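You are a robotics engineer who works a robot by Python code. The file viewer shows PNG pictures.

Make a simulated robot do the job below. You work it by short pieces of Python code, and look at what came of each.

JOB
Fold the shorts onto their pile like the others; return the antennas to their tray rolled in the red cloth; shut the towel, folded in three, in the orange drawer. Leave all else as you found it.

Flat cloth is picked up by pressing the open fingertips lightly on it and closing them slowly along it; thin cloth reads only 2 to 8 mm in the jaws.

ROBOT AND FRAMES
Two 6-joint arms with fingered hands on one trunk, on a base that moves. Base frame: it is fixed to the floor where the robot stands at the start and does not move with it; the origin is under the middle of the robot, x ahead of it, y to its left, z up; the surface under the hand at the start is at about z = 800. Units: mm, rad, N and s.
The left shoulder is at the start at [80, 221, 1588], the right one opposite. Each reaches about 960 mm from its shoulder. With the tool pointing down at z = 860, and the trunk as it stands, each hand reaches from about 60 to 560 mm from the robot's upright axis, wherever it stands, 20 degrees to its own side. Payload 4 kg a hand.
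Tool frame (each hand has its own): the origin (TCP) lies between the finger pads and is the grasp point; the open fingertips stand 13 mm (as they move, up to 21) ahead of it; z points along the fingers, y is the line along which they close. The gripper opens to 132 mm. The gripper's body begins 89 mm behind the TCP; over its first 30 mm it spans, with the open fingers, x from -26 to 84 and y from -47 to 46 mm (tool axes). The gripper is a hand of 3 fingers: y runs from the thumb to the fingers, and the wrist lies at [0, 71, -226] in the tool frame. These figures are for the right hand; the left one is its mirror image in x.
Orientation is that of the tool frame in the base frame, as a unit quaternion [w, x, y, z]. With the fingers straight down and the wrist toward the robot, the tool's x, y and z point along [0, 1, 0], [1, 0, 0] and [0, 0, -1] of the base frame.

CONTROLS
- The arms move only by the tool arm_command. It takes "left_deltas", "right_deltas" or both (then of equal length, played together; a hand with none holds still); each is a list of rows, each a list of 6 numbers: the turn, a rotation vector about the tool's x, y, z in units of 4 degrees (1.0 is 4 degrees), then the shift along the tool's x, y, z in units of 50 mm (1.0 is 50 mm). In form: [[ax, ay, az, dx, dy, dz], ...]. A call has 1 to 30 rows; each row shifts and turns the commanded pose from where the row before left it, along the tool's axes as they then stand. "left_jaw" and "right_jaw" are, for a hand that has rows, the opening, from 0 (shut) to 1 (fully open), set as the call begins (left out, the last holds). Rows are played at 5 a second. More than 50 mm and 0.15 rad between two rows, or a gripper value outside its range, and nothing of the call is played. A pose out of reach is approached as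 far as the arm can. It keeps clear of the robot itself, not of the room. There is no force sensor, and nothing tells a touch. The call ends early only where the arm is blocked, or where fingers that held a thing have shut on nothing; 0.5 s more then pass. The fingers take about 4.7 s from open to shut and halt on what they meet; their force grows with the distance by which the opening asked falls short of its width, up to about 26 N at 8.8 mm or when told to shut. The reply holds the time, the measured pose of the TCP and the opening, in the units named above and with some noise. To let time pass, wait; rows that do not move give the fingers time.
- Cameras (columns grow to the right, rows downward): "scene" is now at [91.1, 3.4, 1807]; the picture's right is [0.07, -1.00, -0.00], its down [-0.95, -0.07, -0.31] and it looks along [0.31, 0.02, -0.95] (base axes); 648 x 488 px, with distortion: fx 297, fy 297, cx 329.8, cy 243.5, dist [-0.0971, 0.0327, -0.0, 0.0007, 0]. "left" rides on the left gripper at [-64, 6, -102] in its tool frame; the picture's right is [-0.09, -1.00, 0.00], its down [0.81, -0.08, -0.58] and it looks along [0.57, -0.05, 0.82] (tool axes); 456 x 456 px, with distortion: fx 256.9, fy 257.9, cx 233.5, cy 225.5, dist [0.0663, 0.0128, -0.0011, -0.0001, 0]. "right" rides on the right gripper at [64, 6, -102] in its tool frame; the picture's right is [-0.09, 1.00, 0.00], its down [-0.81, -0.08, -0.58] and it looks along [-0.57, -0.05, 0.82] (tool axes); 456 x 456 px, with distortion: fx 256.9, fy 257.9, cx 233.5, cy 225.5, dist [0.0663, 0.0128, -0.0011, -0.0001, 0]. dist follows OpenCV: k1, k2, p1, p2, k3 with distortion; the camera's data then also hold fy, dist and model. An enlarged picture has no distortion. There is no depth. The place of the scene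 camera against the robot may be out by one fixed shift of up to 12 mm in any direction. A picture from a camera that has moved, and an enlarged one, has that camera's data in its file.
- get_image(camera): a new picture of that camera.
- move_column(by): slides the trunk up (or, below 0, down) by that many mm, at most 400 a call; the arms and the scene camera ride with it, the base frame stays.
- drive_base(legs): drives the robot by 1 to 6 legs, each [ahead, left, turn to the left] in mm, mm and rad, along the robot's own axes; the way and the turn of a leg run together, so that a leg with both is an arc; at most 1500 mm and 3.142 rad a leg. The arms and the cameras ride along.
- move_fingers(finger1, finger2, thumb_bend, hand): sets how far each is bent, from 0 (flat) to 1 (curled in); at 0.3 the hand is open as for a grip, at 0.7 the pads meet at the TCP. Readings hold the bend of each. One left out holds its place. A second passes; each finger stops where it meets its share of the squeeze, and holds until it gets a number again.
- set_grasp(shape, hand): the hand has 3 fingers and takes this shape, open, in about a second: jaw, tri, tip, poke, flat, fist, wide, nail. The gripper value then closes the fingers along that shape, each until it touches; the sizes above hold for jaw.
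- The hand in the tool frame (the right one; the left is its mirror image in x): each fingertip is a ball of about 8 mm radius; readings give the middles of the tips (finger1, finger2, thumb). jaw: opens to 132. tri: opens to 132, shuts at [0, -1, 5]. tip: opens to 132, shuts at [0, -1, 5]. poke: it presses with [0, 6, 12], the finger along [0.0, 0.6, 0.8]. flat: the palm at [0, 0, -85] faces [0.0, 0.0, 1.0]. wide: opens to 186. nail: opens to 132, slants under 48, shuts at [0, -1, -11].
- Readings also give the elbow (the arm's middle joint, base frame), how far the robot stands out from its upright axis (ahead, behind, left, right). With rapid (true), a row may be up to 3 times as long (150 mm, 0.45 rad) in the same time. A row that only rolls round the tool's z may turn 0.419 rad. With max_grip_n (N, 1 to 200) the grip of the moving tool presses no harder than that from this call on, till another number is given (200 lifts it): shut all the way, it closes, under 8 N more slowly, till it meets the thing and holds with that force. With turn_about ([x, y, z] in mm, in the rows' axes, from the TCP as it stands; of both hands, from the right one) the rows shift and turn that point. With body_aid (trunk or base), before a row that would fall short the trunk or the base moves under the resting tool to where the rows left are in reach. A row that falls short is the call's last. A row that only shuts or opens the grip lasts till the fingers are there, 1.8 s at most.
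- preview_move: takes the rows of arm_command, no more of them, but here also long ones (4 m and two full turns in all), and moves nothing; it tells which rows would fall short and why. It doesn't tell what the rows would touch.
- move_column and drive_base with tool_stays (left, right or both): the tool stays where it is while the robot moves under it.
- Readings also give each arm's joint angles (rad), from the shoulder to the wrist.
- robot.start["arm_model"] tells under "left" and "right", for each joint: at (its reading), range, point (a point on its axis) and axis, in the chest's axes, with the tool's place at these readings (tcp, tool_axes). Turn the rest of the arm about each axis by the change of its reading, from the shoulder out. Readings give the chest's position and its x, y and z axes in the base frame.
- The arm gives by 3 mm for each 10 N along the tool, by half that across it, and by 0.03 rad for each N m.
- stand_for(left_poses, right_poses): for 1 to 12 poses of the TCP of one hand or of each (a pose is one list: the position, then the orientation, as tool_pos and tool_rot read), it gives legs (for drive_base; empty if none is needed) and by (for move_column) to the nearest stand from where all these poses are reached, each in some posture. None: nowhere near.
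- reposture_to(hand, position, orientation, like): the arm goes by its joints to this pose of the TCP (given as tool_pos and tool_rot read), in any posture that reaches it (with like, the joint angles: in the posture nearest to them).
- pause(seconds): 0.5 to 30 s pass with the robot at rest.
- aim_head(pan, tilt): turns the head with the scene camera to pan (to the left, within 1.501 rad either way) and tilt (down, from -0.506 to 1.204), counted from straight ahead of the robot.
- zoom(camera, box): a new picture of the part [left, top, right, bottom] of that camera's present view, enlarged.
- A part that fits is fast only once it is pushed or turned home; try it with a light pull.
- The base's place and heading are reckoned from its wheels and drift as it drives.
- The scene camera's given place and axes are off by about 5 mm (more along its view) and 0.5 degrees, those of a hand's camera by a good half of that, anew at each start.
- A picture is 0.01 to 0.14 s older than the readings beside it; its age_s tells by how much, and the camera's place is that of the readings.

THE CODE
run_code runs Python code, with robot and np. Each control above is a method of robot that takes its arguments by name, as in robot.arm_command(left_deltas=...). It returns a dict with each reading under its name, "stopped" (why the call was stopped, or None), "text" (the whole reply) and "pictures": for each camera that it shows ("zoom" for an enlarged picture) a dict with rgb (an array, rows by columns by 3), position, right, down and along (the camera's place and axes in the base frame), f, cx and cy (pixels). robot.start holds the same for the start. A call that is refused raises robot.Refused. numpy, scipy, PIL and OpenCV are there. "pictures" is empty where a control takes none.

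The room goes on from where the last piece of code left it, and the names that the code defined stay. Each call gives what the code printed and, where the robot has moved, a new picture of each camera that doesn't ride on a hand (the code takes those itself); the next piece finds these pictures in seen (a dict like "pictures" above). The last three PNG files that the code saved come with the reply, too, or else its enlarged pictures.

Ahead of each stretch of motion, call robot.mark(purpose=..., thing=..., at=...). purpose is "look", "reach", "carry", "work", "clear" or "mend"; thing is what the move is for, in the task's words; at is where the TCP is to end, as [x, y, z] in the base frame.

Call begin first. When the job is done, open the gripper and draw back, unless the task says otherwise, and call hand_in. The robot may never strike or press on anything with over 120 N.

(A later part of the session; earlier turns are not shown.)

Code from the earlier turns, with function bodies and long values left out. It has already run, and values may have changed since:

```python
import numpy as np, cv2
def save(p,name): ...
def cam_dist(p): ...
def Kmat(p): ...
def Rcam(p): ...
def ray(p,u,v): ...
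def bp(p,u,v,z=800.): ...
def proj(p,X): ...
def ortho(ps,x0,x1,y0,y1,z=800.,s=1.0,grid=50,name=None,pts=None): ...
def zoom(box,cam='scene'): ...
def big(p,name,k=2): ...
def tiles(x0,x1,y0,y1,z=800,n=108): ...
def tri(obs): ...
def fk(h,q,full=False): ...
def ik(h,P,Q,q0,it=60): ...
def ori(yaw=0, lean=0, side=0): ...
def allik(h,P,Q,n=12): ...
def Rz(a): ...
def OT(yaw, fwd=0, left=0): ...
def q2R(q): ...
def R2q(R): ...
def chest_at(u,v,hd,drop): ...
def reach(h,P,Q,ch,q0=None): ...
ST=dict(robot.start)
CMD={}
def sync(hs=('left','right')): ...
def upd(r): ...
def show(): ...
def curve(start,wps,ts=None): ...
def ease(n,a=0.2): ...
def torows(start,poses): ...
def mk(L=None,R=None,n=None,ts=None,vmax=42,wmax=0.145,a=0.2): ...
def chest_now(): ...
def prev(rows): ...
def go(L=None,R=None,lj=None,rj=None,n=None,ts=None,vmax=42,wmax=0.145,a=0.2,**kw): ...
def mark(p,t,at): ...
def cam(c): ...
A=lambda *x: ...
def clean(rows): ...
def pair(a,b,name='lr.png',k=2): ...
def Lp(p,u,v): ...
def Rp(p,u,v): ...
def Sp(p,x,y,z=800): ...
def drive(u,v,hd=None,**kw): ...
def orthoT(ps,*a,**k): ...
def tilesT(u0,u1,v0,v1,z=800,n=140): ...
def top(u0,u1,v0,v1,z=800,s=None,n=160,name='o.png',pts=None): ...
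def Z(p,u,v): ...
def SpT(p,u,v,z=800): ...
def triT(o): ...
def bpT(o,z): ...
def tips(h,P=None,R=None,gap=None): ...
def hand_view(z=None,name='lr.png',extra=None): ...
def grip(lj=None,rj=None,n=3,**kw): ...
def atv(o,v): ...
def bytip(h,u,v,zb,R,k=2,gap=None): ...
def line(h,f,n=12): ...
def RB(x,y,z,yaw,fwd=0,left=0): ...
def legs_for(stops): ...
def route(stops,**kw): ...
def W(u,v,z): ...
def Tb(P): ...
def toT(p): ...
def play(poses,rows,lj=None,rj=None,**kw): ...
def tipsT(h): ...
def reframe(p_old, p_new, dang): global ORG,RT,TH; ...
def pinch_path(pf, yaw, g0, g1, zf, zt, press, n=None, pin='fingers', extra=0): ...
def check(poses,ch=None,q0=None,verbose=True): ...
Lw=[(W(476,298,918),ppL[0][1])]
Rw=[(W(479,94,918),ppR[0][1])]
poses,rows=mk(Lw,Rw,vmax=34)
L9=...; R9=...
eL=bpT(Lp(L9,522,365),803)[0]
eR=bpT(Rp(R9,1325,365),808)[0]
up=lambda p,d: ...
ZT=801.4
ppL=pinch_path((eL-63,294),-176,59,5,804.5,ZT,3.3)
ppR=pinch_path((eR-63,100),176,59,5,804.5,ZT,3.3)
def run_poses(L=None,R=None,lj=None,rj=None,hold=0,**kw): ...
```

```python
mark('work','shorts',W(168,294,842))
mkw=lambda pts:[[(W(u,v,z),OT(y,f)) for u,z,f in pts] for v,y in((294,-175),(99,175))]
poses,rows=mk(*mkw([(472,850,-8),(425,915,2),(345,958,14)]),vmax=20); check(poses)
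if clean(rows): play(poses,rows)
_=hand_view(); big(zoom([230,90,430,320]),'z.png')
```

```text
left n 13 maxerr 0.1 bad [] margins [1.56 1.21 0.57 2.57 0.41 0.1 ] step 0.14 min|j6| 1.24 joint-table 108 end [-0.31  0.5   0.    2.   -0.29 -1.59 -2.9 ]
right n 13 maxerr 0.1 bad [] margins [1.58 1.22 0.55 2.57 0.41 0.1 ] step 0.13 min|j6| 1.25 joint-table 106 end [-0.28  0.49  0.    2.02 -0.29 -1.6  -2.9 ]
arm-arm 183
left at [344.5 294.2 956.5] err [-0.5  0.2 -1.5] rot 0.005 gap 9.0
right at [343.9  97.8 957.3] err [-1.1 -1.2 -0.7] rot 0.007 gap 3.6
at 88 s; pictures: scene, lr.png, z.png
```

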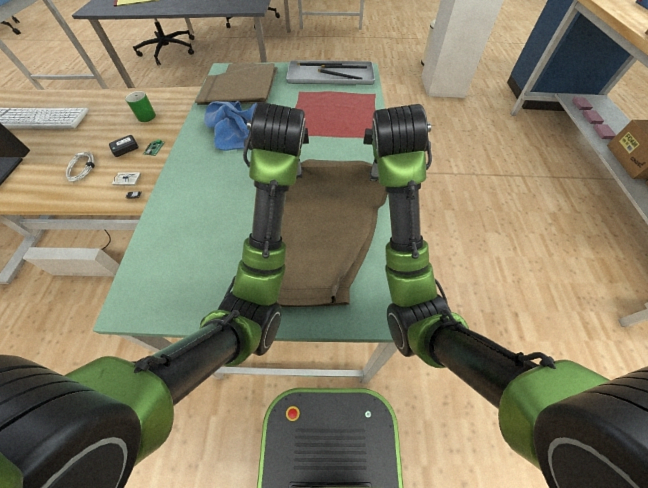

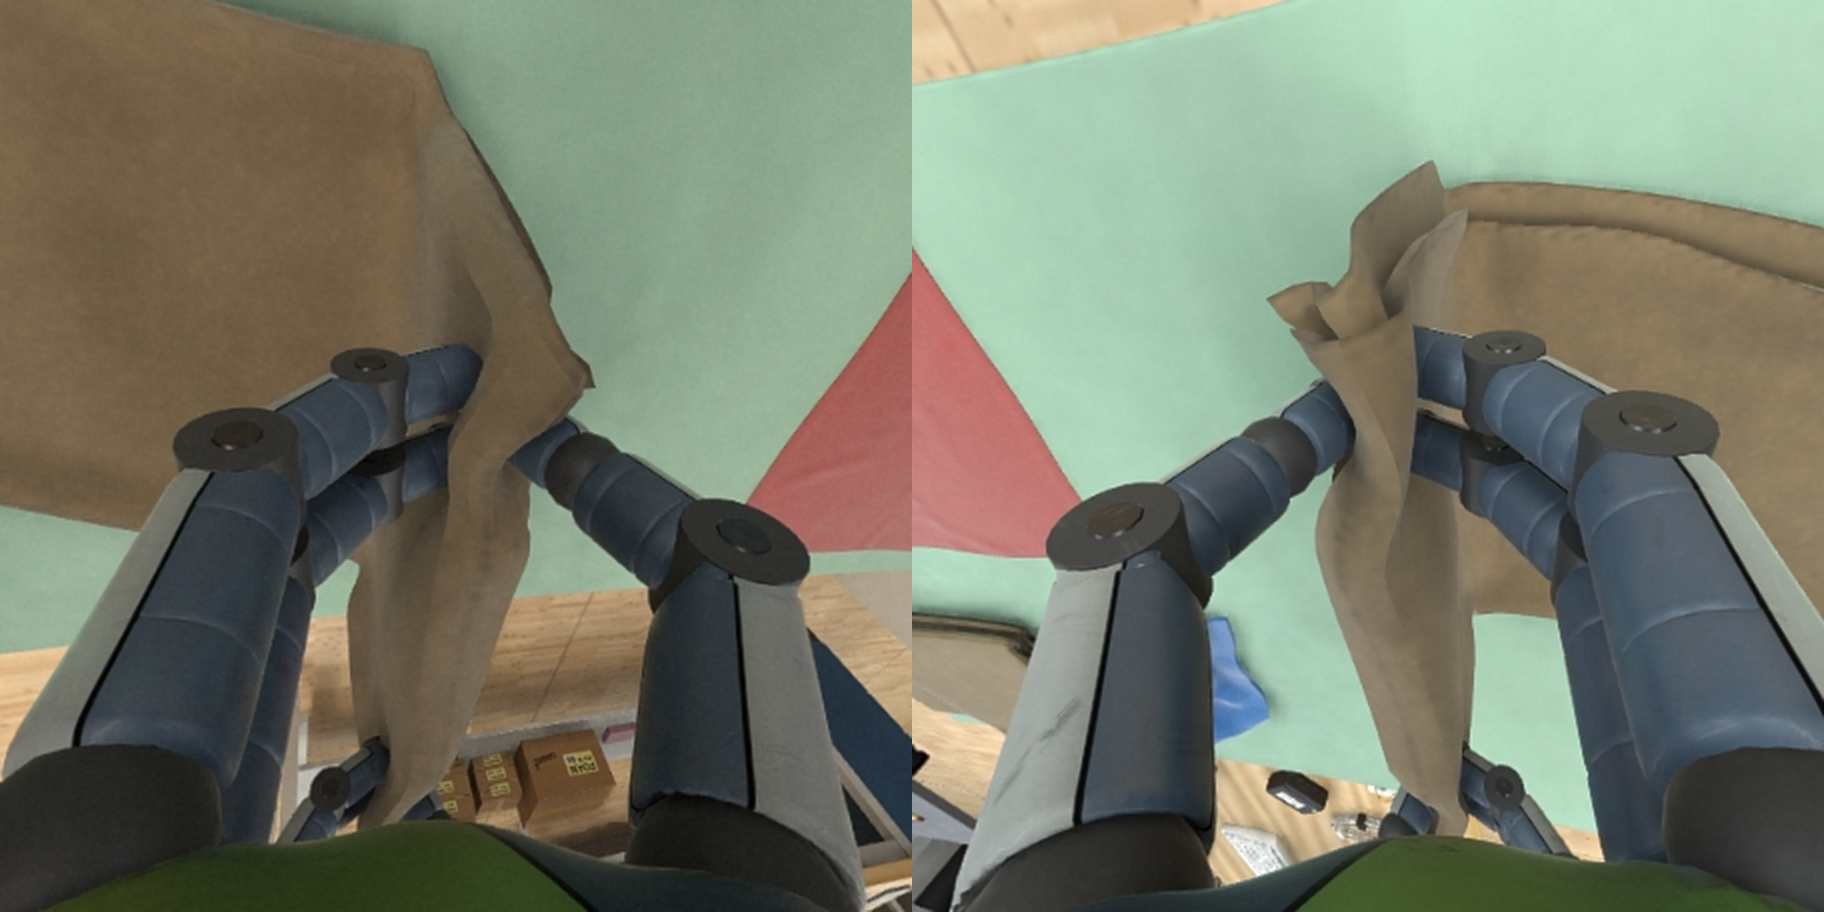

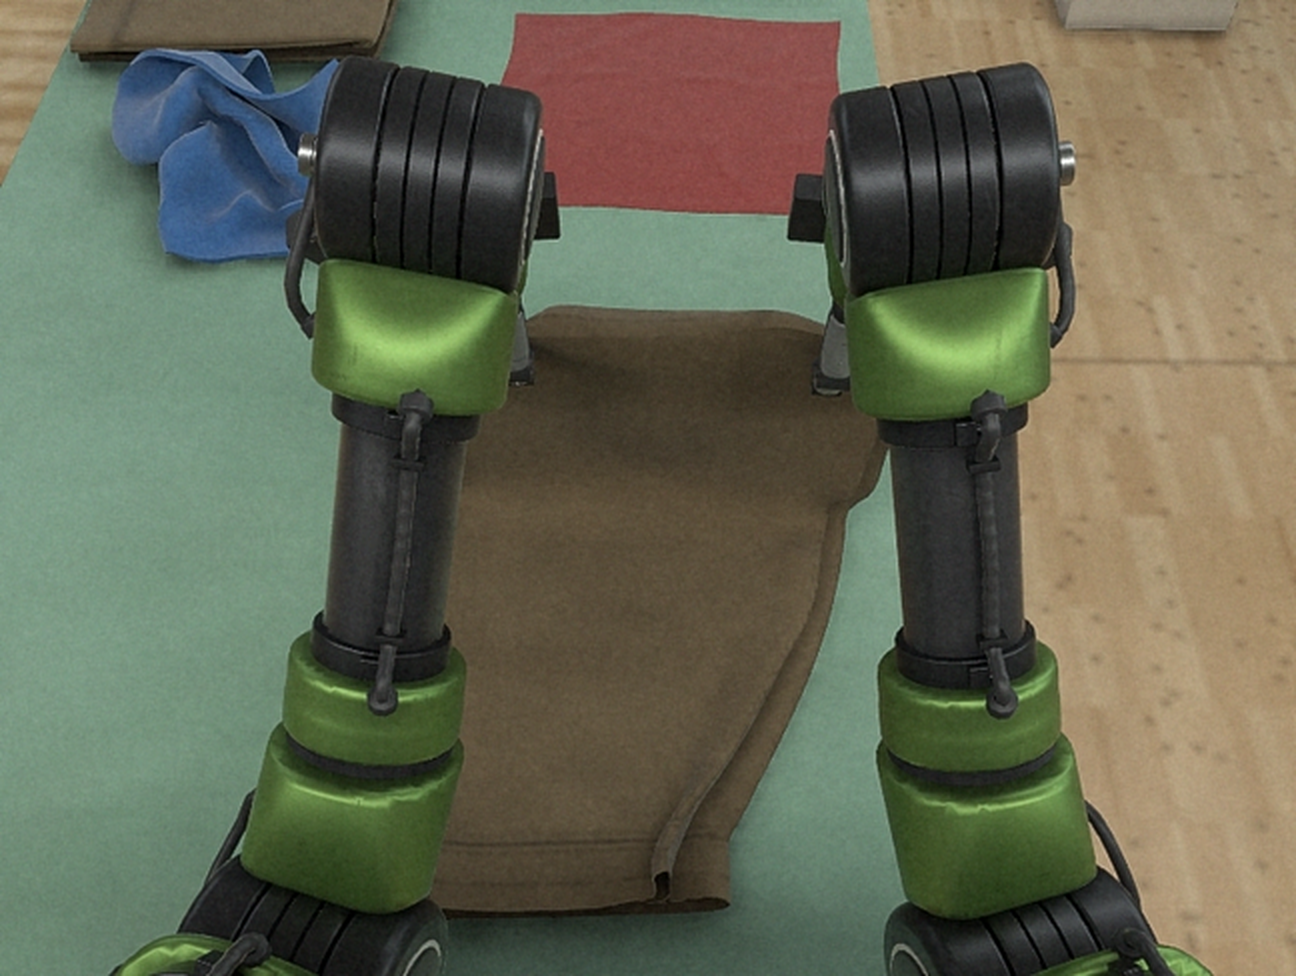

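```python
poses,rows=mk(*mkw([(290,948,21),(225,905,31),(170,846,41)]),vmax=19); check(poses)
if clean(rows): play(poses,rows)
_=hand_view(); T9=top(0,450,-20,430,z=810,name='o1.png')
```

```text
left n 14 maxerr 0.1 bad [] margins [1.21 0.76 0.12 1.93 0.41 0.1 ] step 0.11 min|j6| 0.91 joint-table 93 end [-0.65 -0.39  0.    2.41 -0.93 -0.91 -2.26]
right n 14 maxerr 0.1 bad [] margins [1.23 0.75 0.11 1.92 0.41 0.1 ] step 0.12 min|j6| 0.91 joint-table 91 end [-0.64 -0.4   0.    2.42 -0.94 -0.91 -2.25]
arm-arm 183
left at [169.1 295.1 845. ] err [-0.9  1.1 -1. ] rot 0.004 gap 9.0
right at [169.6  97.4 845. ] err [-0.4 -1.6 -1. ] rot 0.003 gap 3.9
at 92 s; pictures: scene, lr.png, o1.png
```

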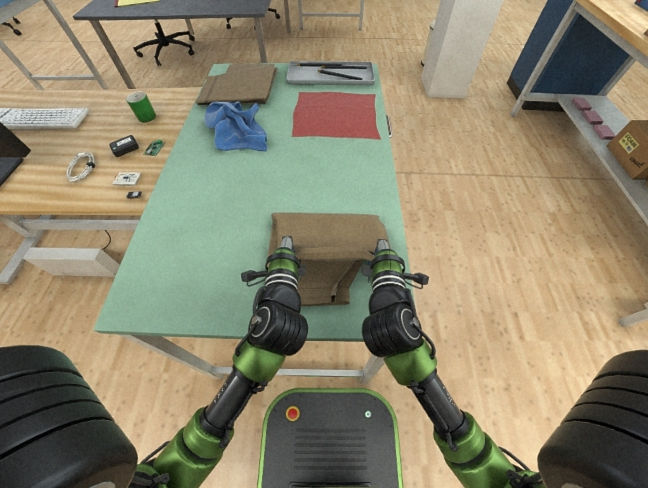

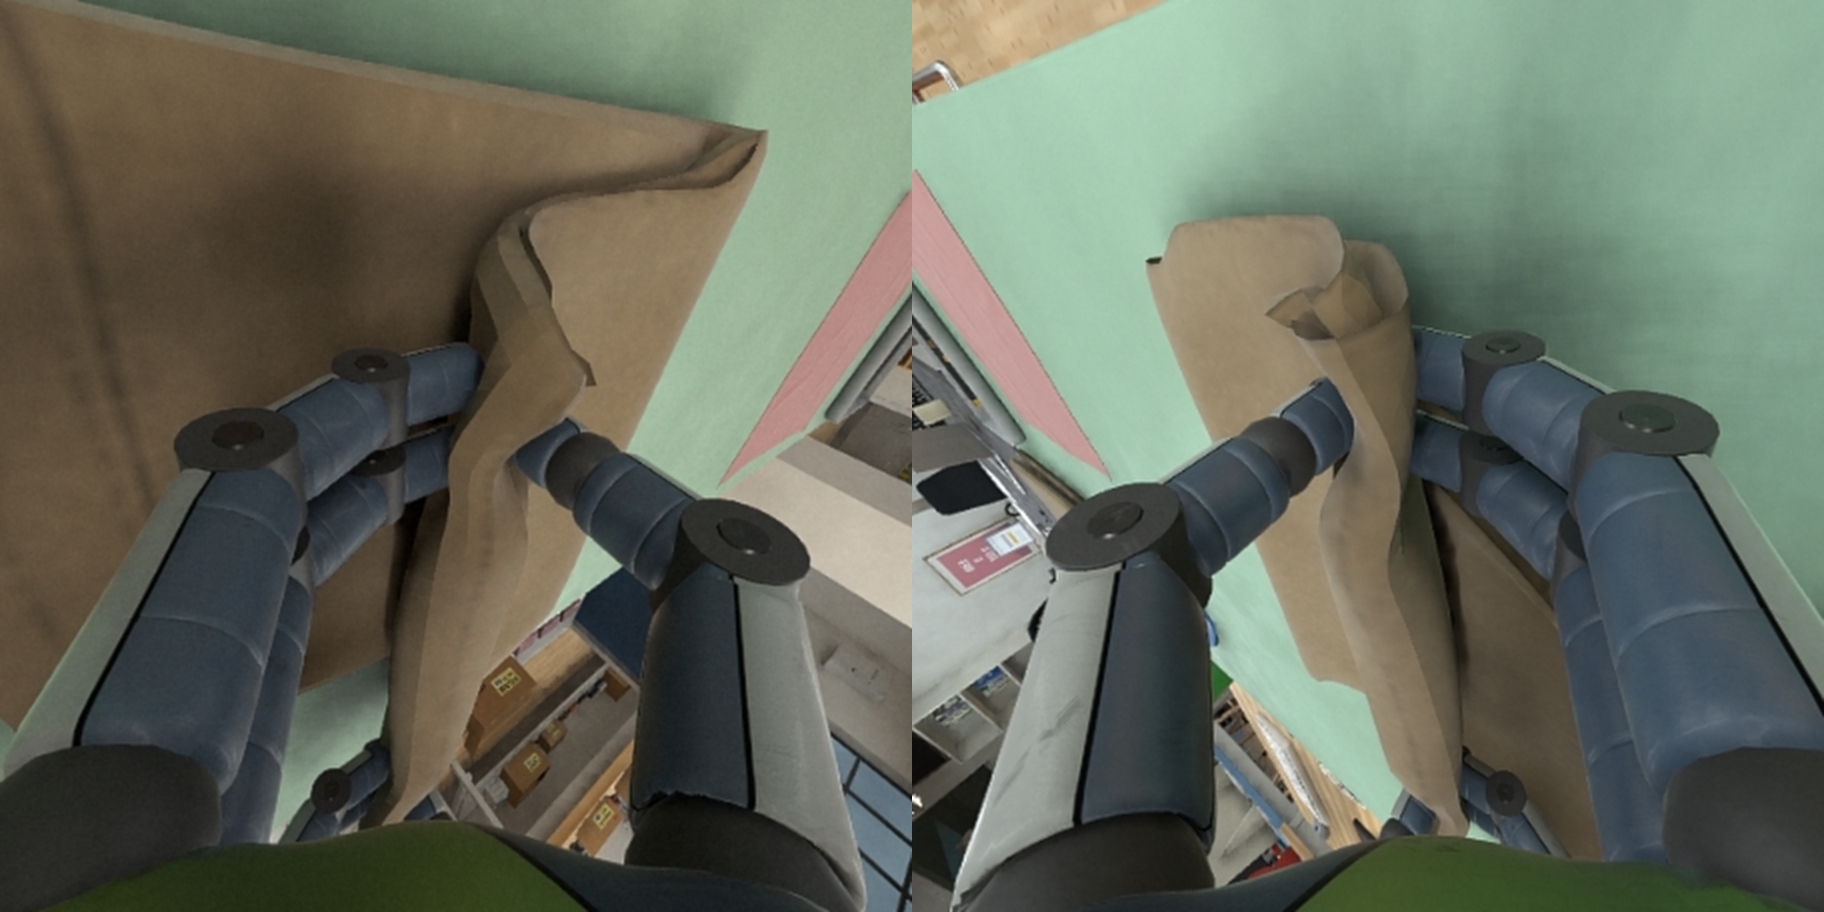

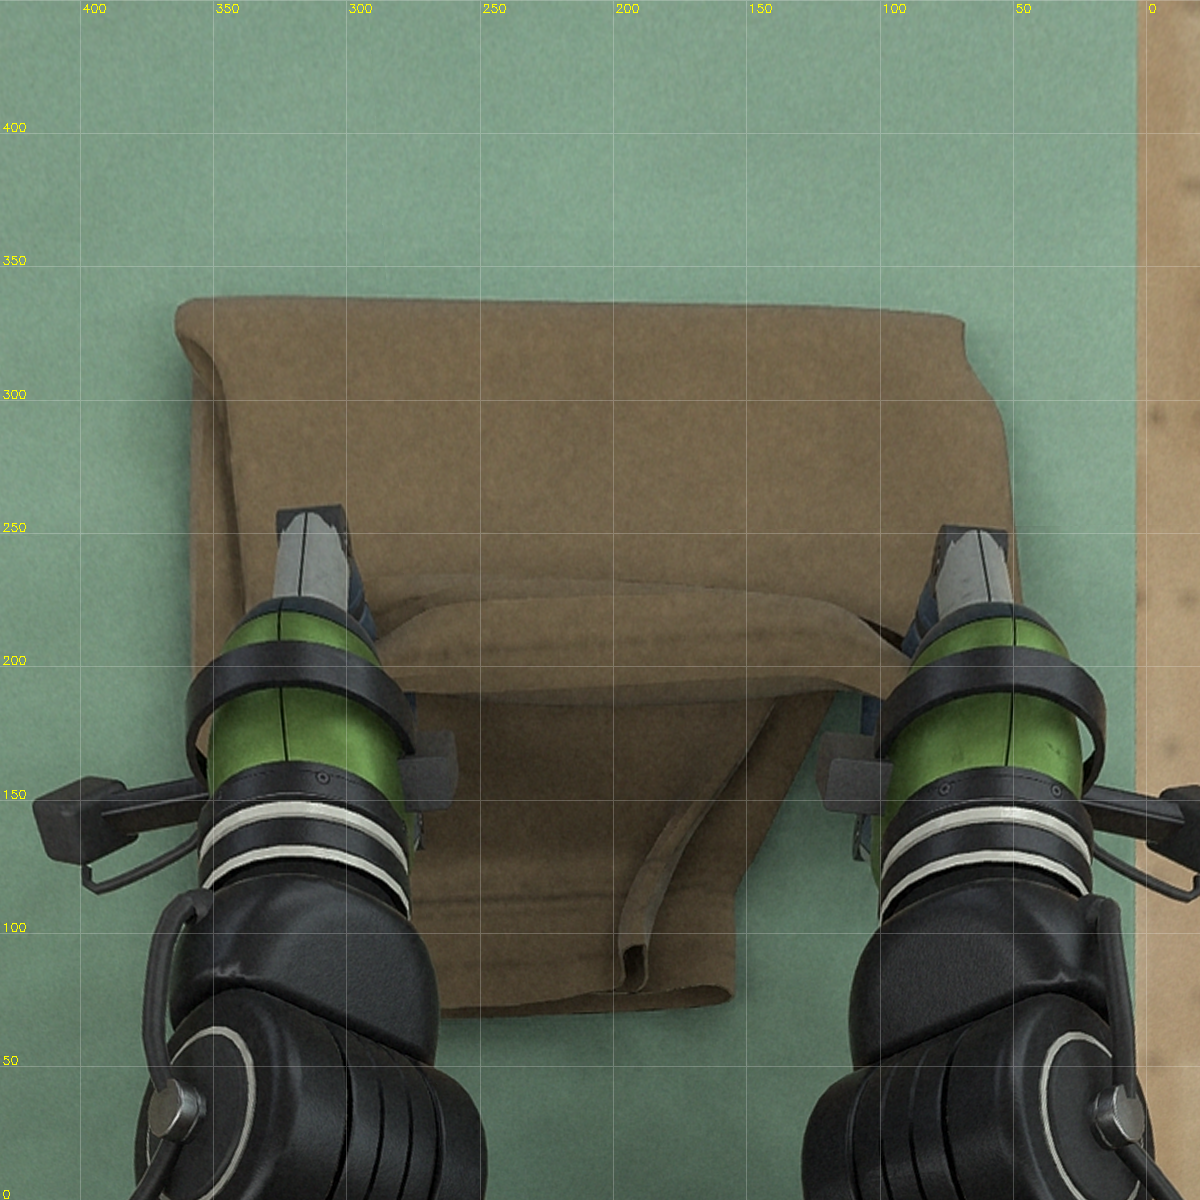

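```python
mark('clear','shorts',W(150,294,853))
go(*mkw([(160,848,36),(148,853,22)]),lj=64,rj=64,n=11,ts=[.45,1])
La,Ra=hand_view(); T9=top(0,450,-20,430,z=810,name='o1.png'); print(tipsT('left'),tipsT('right'))
```

```text
left at [147.  294.9 851.6] err [-1.   0.9 -1.4] rot 0.004 gap 64.1
right at [147.4  97.3 852.1] err [-0.6 -1.7 -0.9] rot 0.004 gap 64.1
[[111.4 303.3 832.4]
 [112.9 280.1 832.8]
 [186.8 298.  862.8]] [[111.6  88.6 832.2]
 [113.1 112.6 832.4]
 [186.5  94.3 863.1]]
at 95 s; pictures: scene, lr.png, o1.png
```

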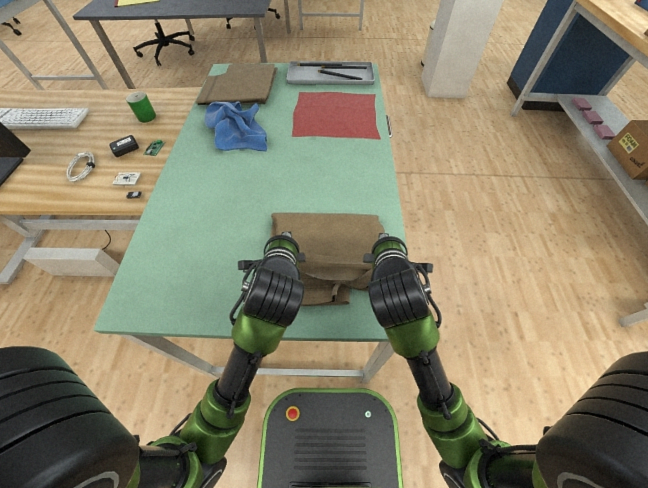

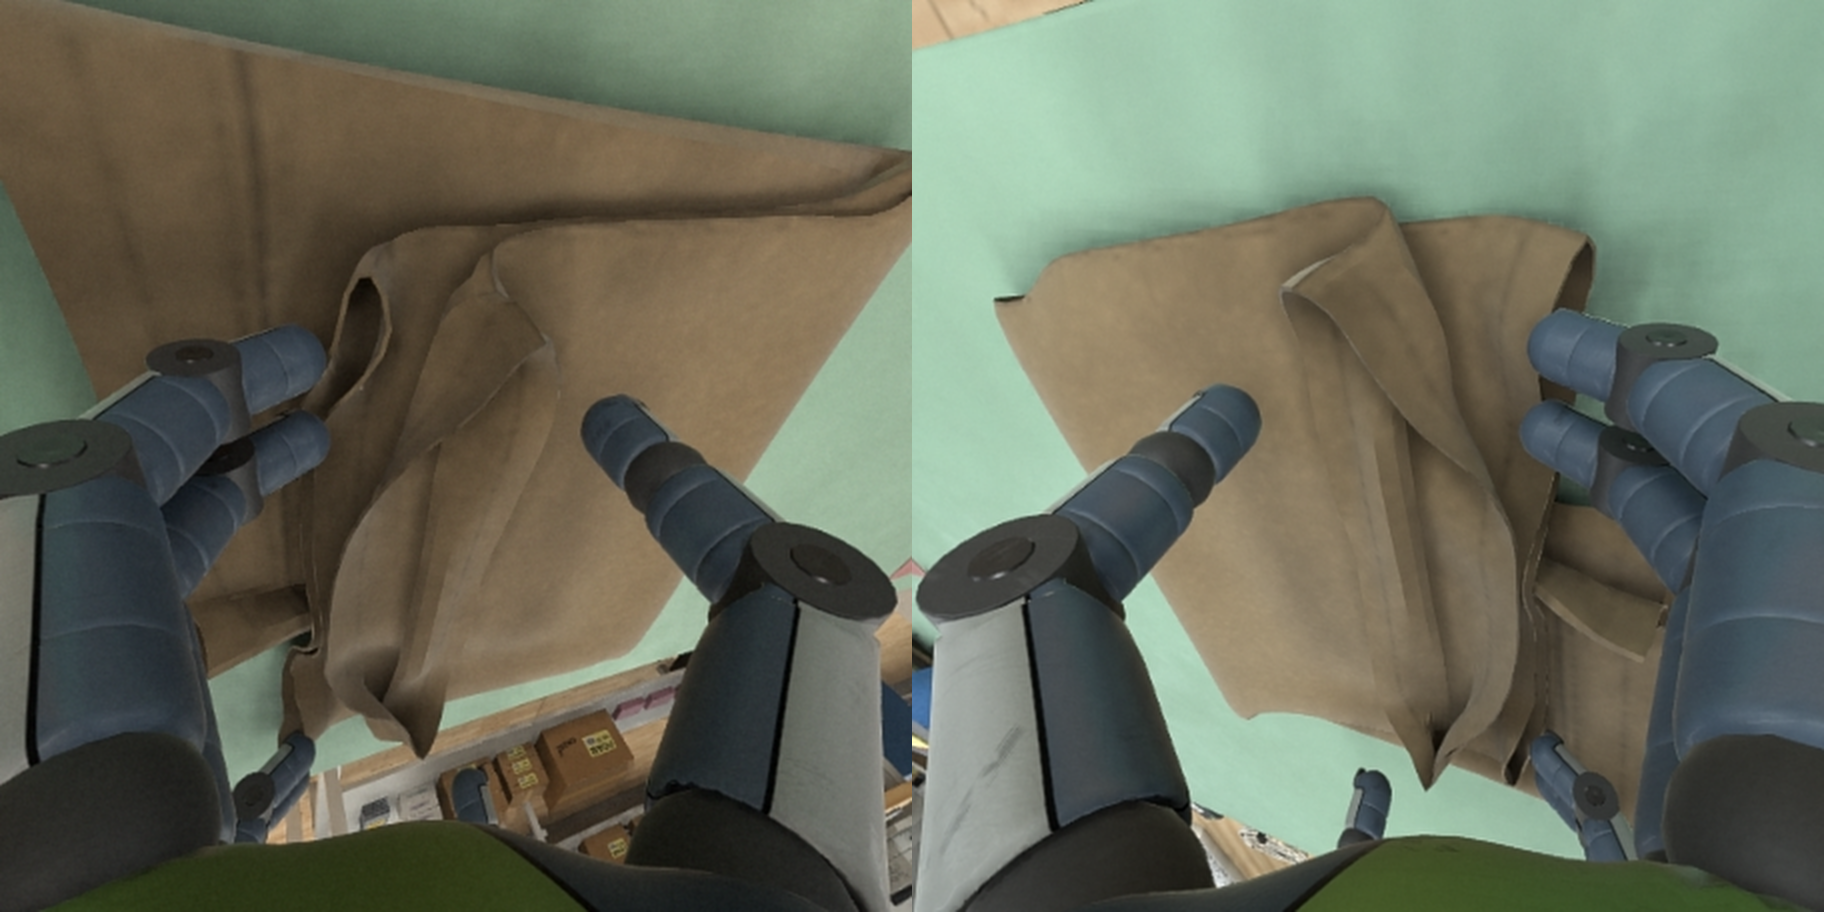

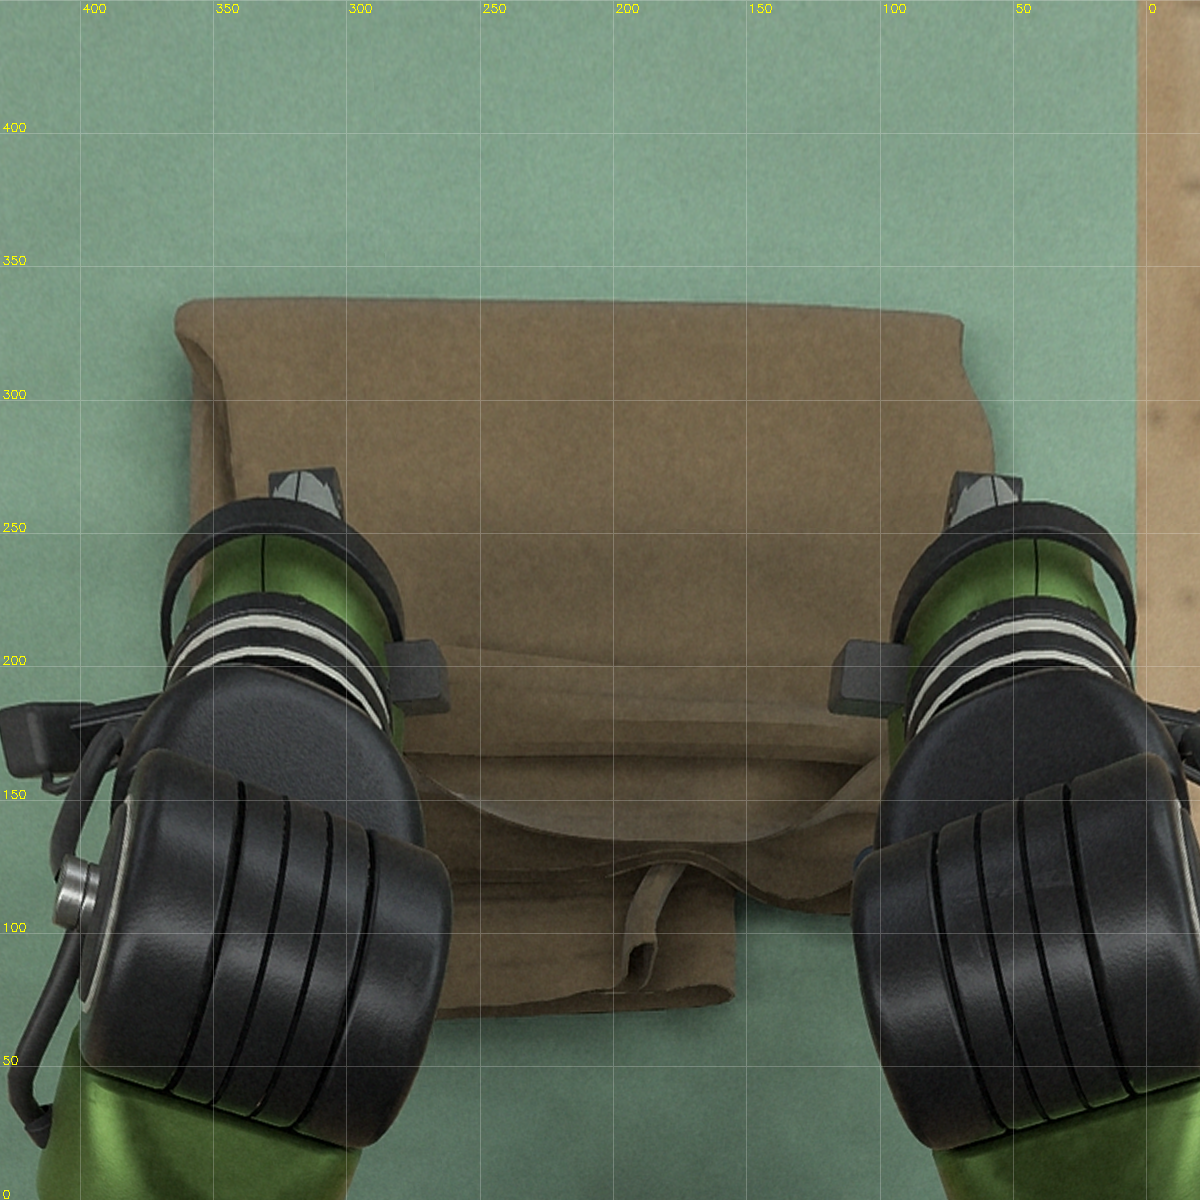

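```python
print('corner L',triT([Lp(La,547,343),Rp(Ra,1425,790)]),'corner R',triT([Rp(Ra,1283,289),Lp(La,422,758)]))
print('fold R',triT([Rp(Ra,995,300),Lp(La,632,648)]))
def byfing(h,u,v,zb,R):
    t=np.mean(ST[h+'_fingertips'][:2],0); return (W(u,v,zb+9.3)-R@t,R)
def sweep(h,v,y):
    return [byfing(h,125,v[0],852,OT(y,18)),byfing(h,205,v[1],848,OT(y,13)),byfing(h,224,v[1],826,OT(y,12))]
Lw=sweep('left',(290,280),-175); Rw=sweep('right',(102,112),175)
poses,rows=mk(Lw,Rw,vmax=22); check(poses)
mark('mend','shorts',Lw[-1][0])
if clean(rows): play(poses,rows)
Lb,Rb_=hand_view(812)
```

```text
corner L (array([167.4, 313.5, 846.1]), [0.3, 0.3]) corner R (array([175.2,  71. , 831.4]), [2.4, 2.4])
fold R (array([324.8,  78.9, 811.1]), [0.6, 0.6])
left n 9 maxerr 0.1 bad [] margins [1.31 0.98 0.07 2.32 0.49 0.21] step 0.10 min|j6| 1.38 joint-table 127 end [-0.39  0.17  0.    2.13 -0.35 -1.45 -2.78]
right n 9 maxerr 0.1 bad [] margins [1.33 0.96 0.06 2.32 0.49 0.2 ] step 0.10 min|j6| 1.38 joint-table 126 end [-0.37  0.16  0.    2.15 -0.35 -1.46 -2.79]
arm-arm 162
left at [260.7 283.7 847.2] err [-0.9  0.3 -0.7] rot 0.006 gap 64.1
right at [261.5 107.2 847.9] err [-0.4 -1.3 -0.8] rot 0.003 gap 64.1
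at 97 s; pictures: scene, lr.png
```

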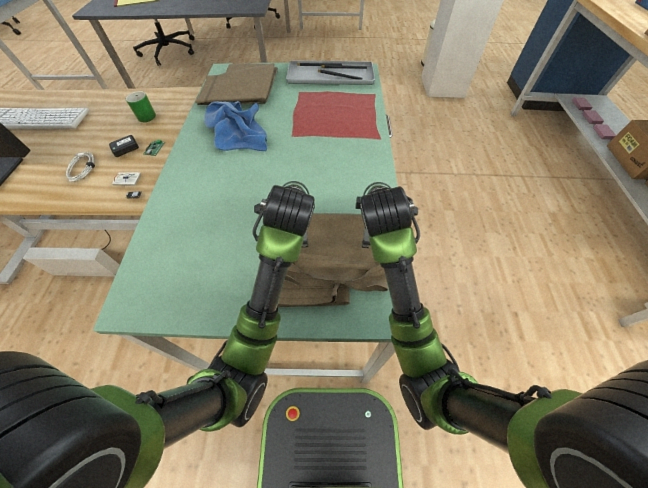

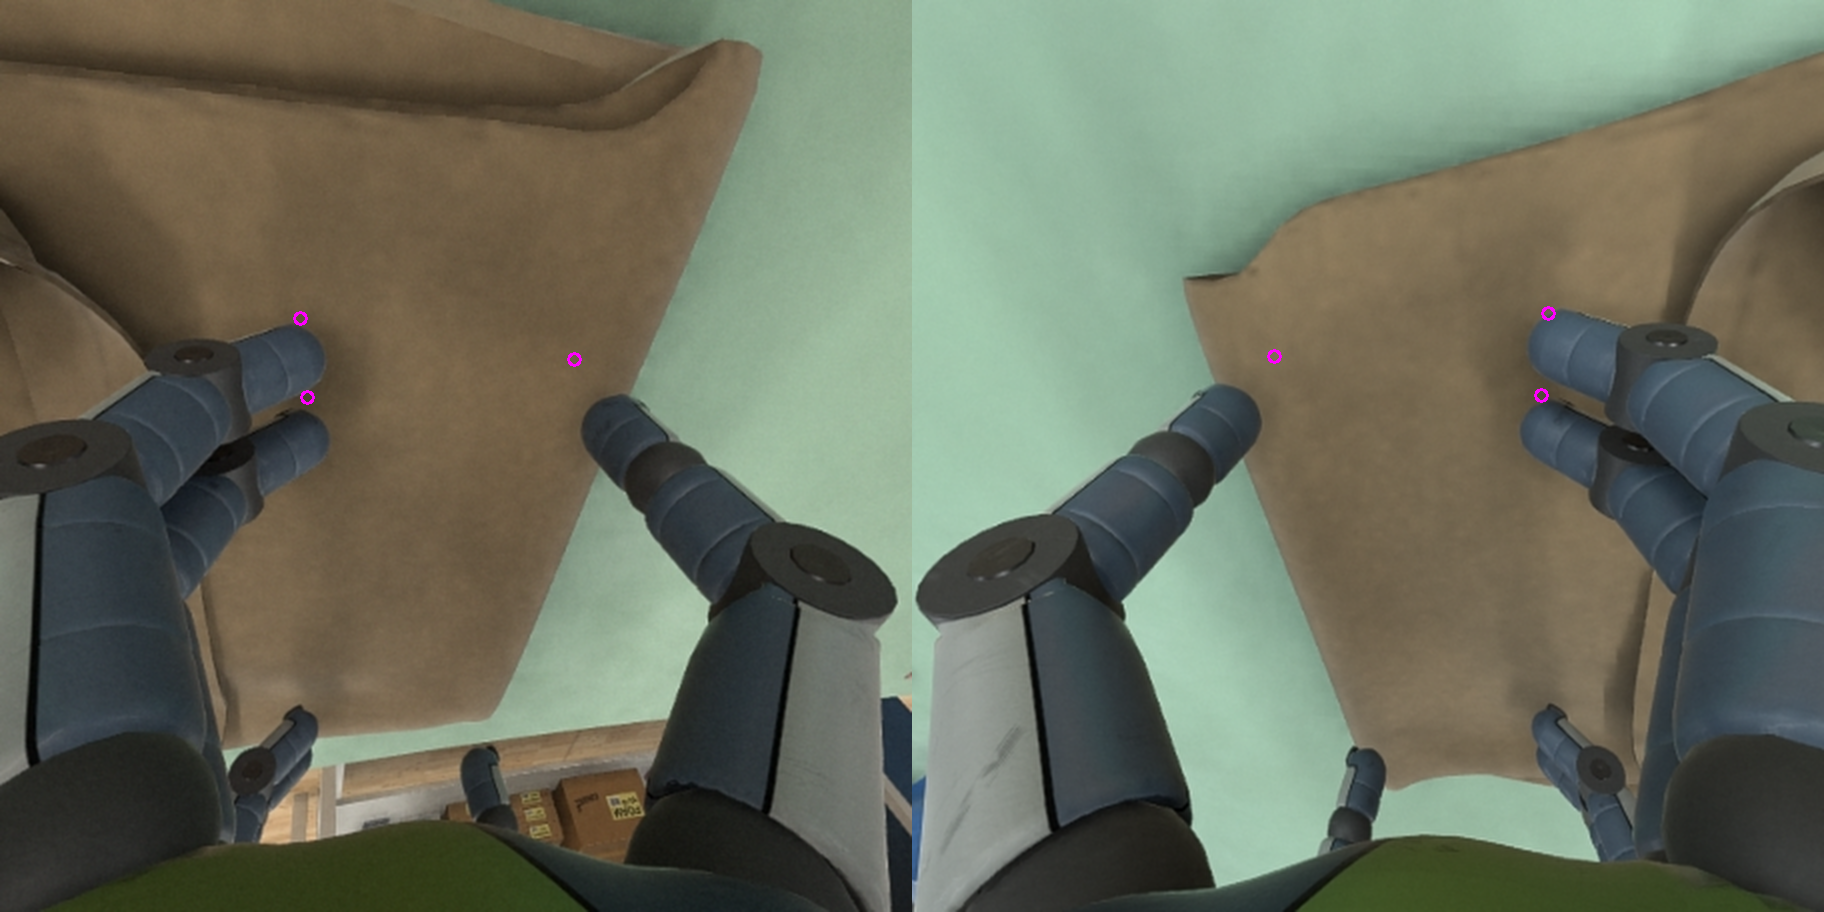

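```python
def sw(h,v,y,z): return [byfing(h,210,v,z,OT(y,12)),byfing(h,165,v,z+2,OT(y,12)),byfing(h,132,v,z+9,OT(y,12)),byfing(h,118,v,z+30,OT(y,14))]
poses,rows=mk(sw('left',280,-175,819),sw('right',112,175,816),n=13,a=.1); check(poses)
if clean(rows): play(poses,rows)
_=hand_view(); T9=top(0,450,-20,430,z=812,name='o1.png')
```

```text
left n 13 maxerr 0.1 bad [] margins [1.32 1.11 0.1  2.39 0.43 0.22] step 0.03 min|j6| 1.45 joint-table 131 end [-0.54 -0.04  0.    2.46 -0.48 -1.57 -2.73]
right n 13 maxerr 0.1 bad [] margins [1.35 1.09 0.09 2.39 0.44 0.22] step 0.03 min|j6| 1.44 joint-table 130 end [-0.52 -0.06  0.    2.47 -0.47 -1.57 -2.73]
arm-arm 163
left at [154.5 283.9 871.1] err [-0.7  0.5 -1.1] rot 0.007 gap 64.1
right at [154.8 106.7 868.7] err [-0.6 -1.8 -1.3] rot 0.004 gap 64.1
at 100 s; pictures: scene, lr.png, o1.png
```

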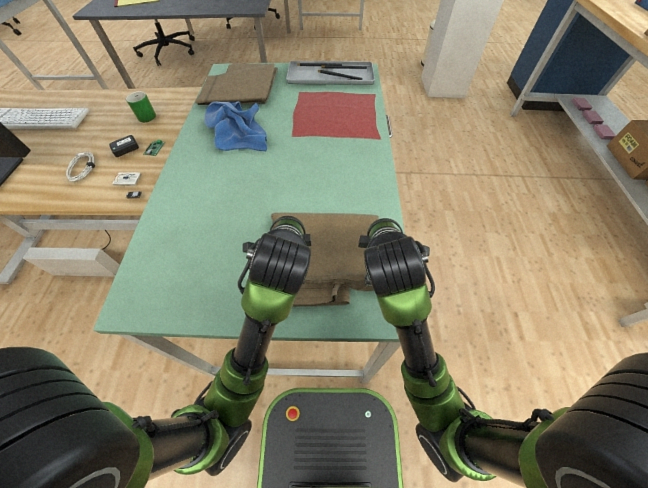

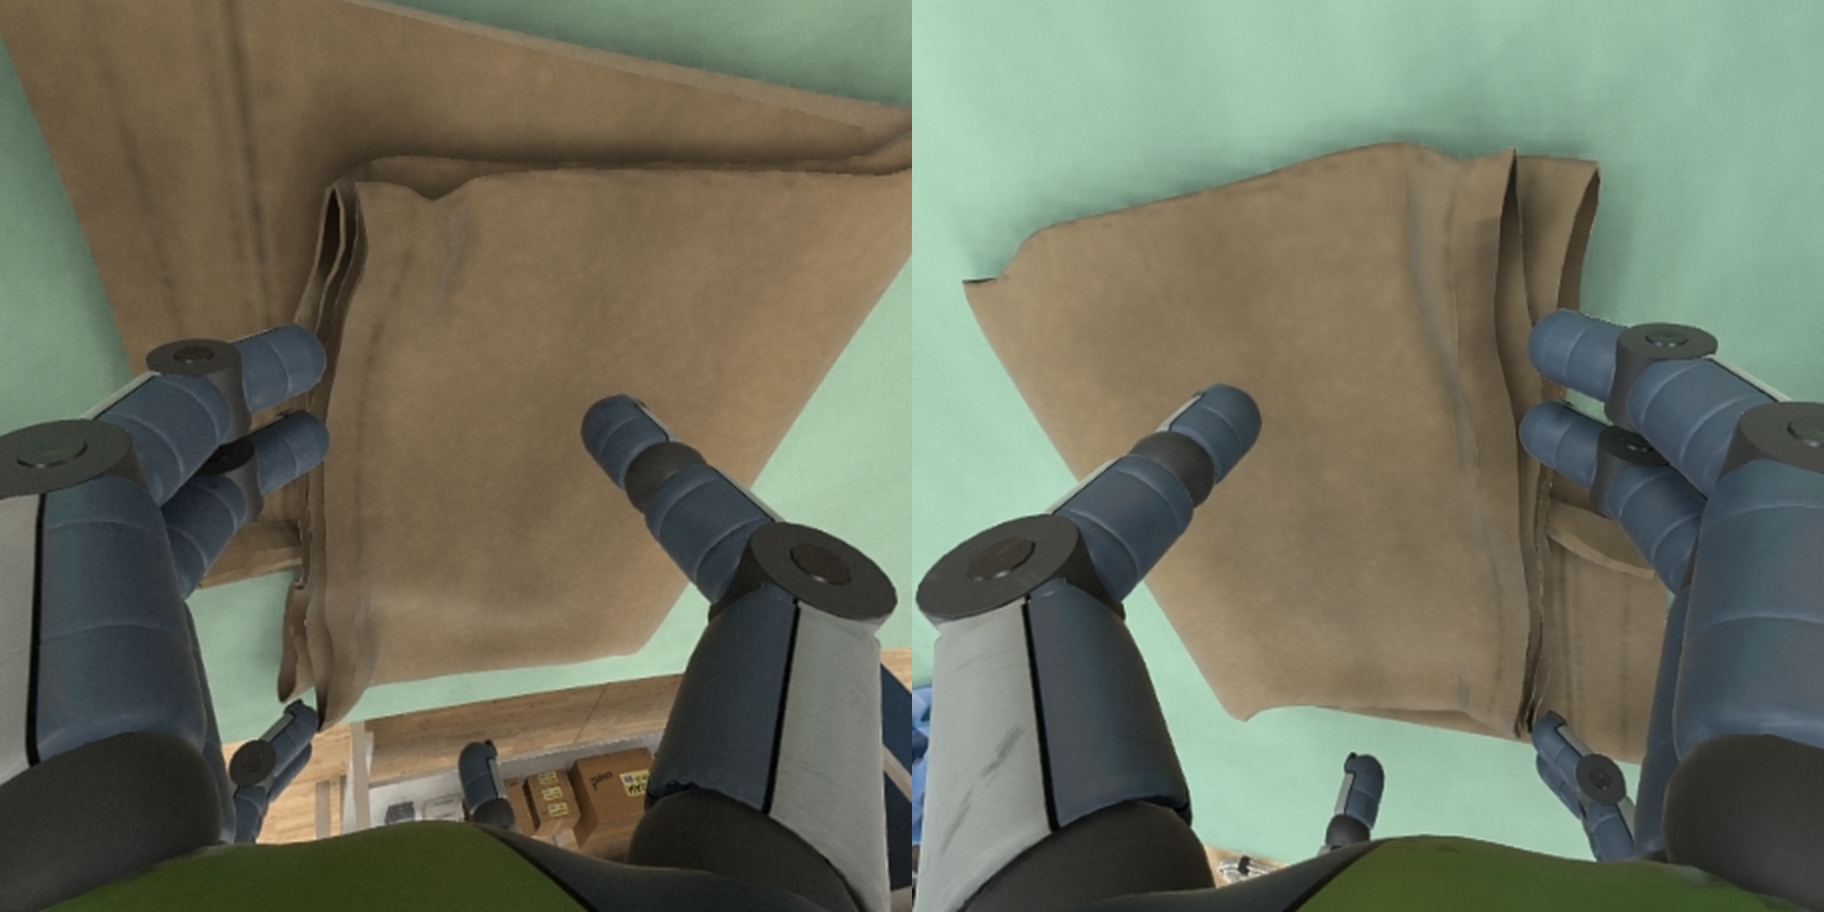

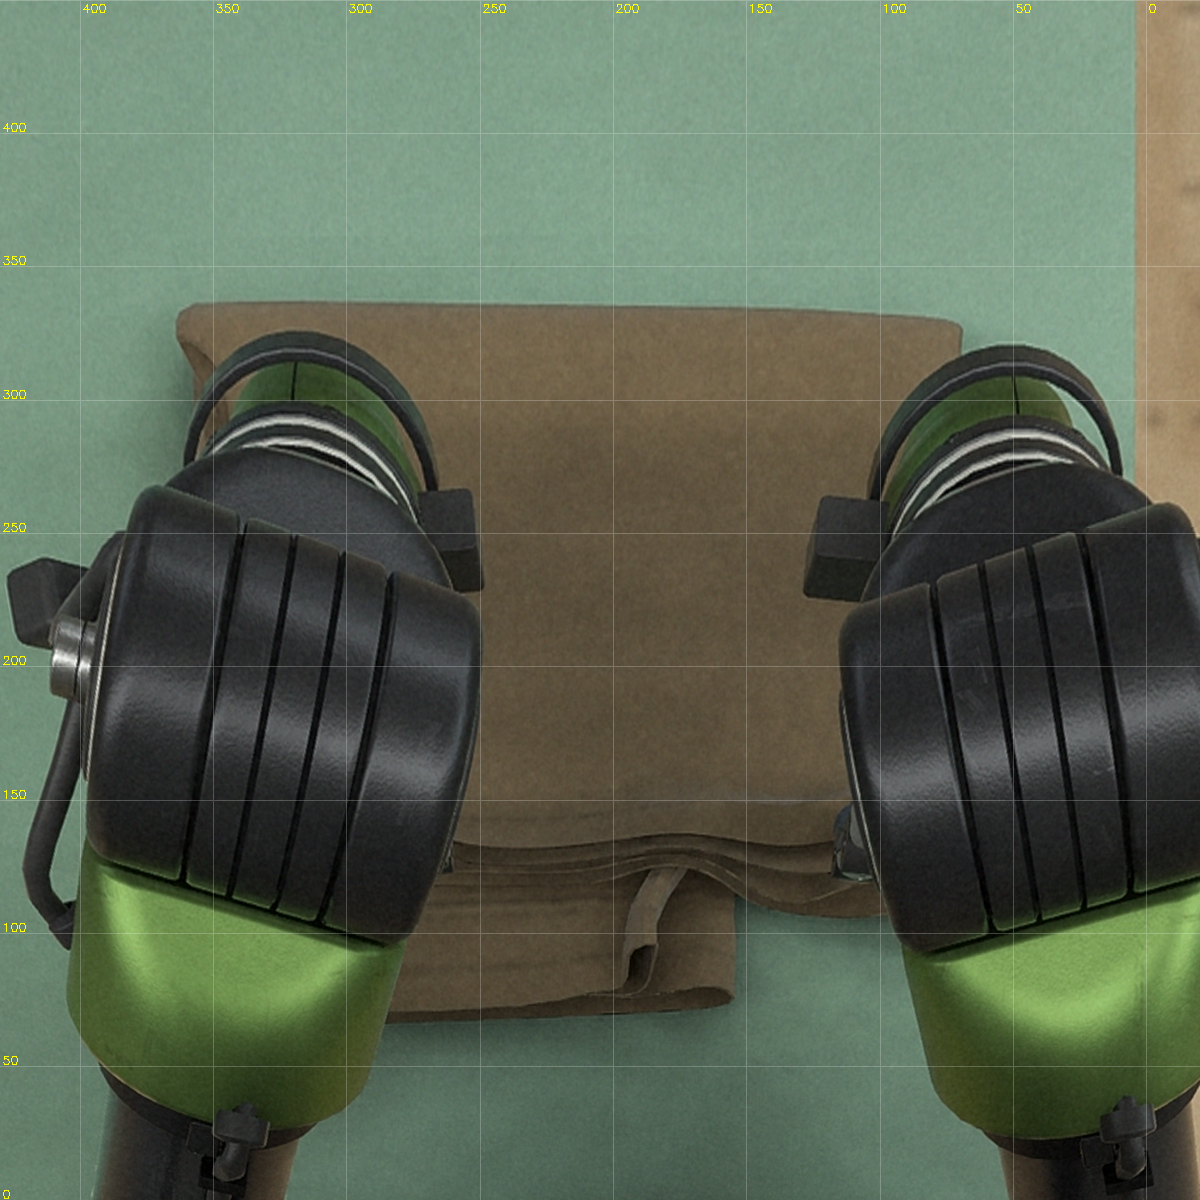

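```python
ppL=pinch_path((331-64,318),-177,62,12,808.8,ZT,3.3); ppR=pinch_path((327-64,125),177,62,12,808.8,ZT,3.3)
check({'left':ppL,'right':ppR})
mark('reach','shorts',ppL[0][0])
poses,rows=mk([(W(255,310,872),OT(-177,0)),up(ppL[0],30)],[(W(252,120,870),OT(177,0)),up(ppR[0],30)],vmax=26); check(poses)
if clean(rows): play(poses,rows,lj=62,rj=62)
Lc,Rc=hand_view(803)
```

```text
left n 10 maxerr 0.1 bad [] margins [1.64 1.53 0.77 2.72 0.28 0.08] step 0.02 min|j6| 1.60 joint-table 92 end [-0.22  0.4   0.    1.78 -0.12 -1.72 -2.92]
right n 10 maxerr 0.1 bad [] margins [1.56 1.54 0.78 2.66 0.28 0.16] step 0.02 min|j6| 1.61 joint-table 92 end [-0.3   0.41  0.    1.76 -0.16 -1.73 -2.84]
arm-arm 192
left n 8 maxerr 0.0 bad [] margins [1.36 1.15 0.14 2.43 0.28 0.07] step 0.11 min|j6| 1.59 joint-table 92 end [-0.22  0.42  0.    1.83 -0.15 -1.67 -2.94]
right n 8 maxerr 0.0 bad [] margins [1.37 1.14 0.13 2.42 0.28 0.14] step 0.11 min|j6| 1.59 joint-table 92 end [-0.3   0.43  0.    1.81 -0.2  -1.68 -2.86]
arm-arm 165
left at [305.8 320.9 843.3] err [-0.5  0.8 -1. ] rot 0.004 gap 61.6
right at [302.2 121.  843.6] err [-0.1 -2.  -0.7] rot 0.004 gap 61.6
at 103 s; pictures: scene, lr.png
```

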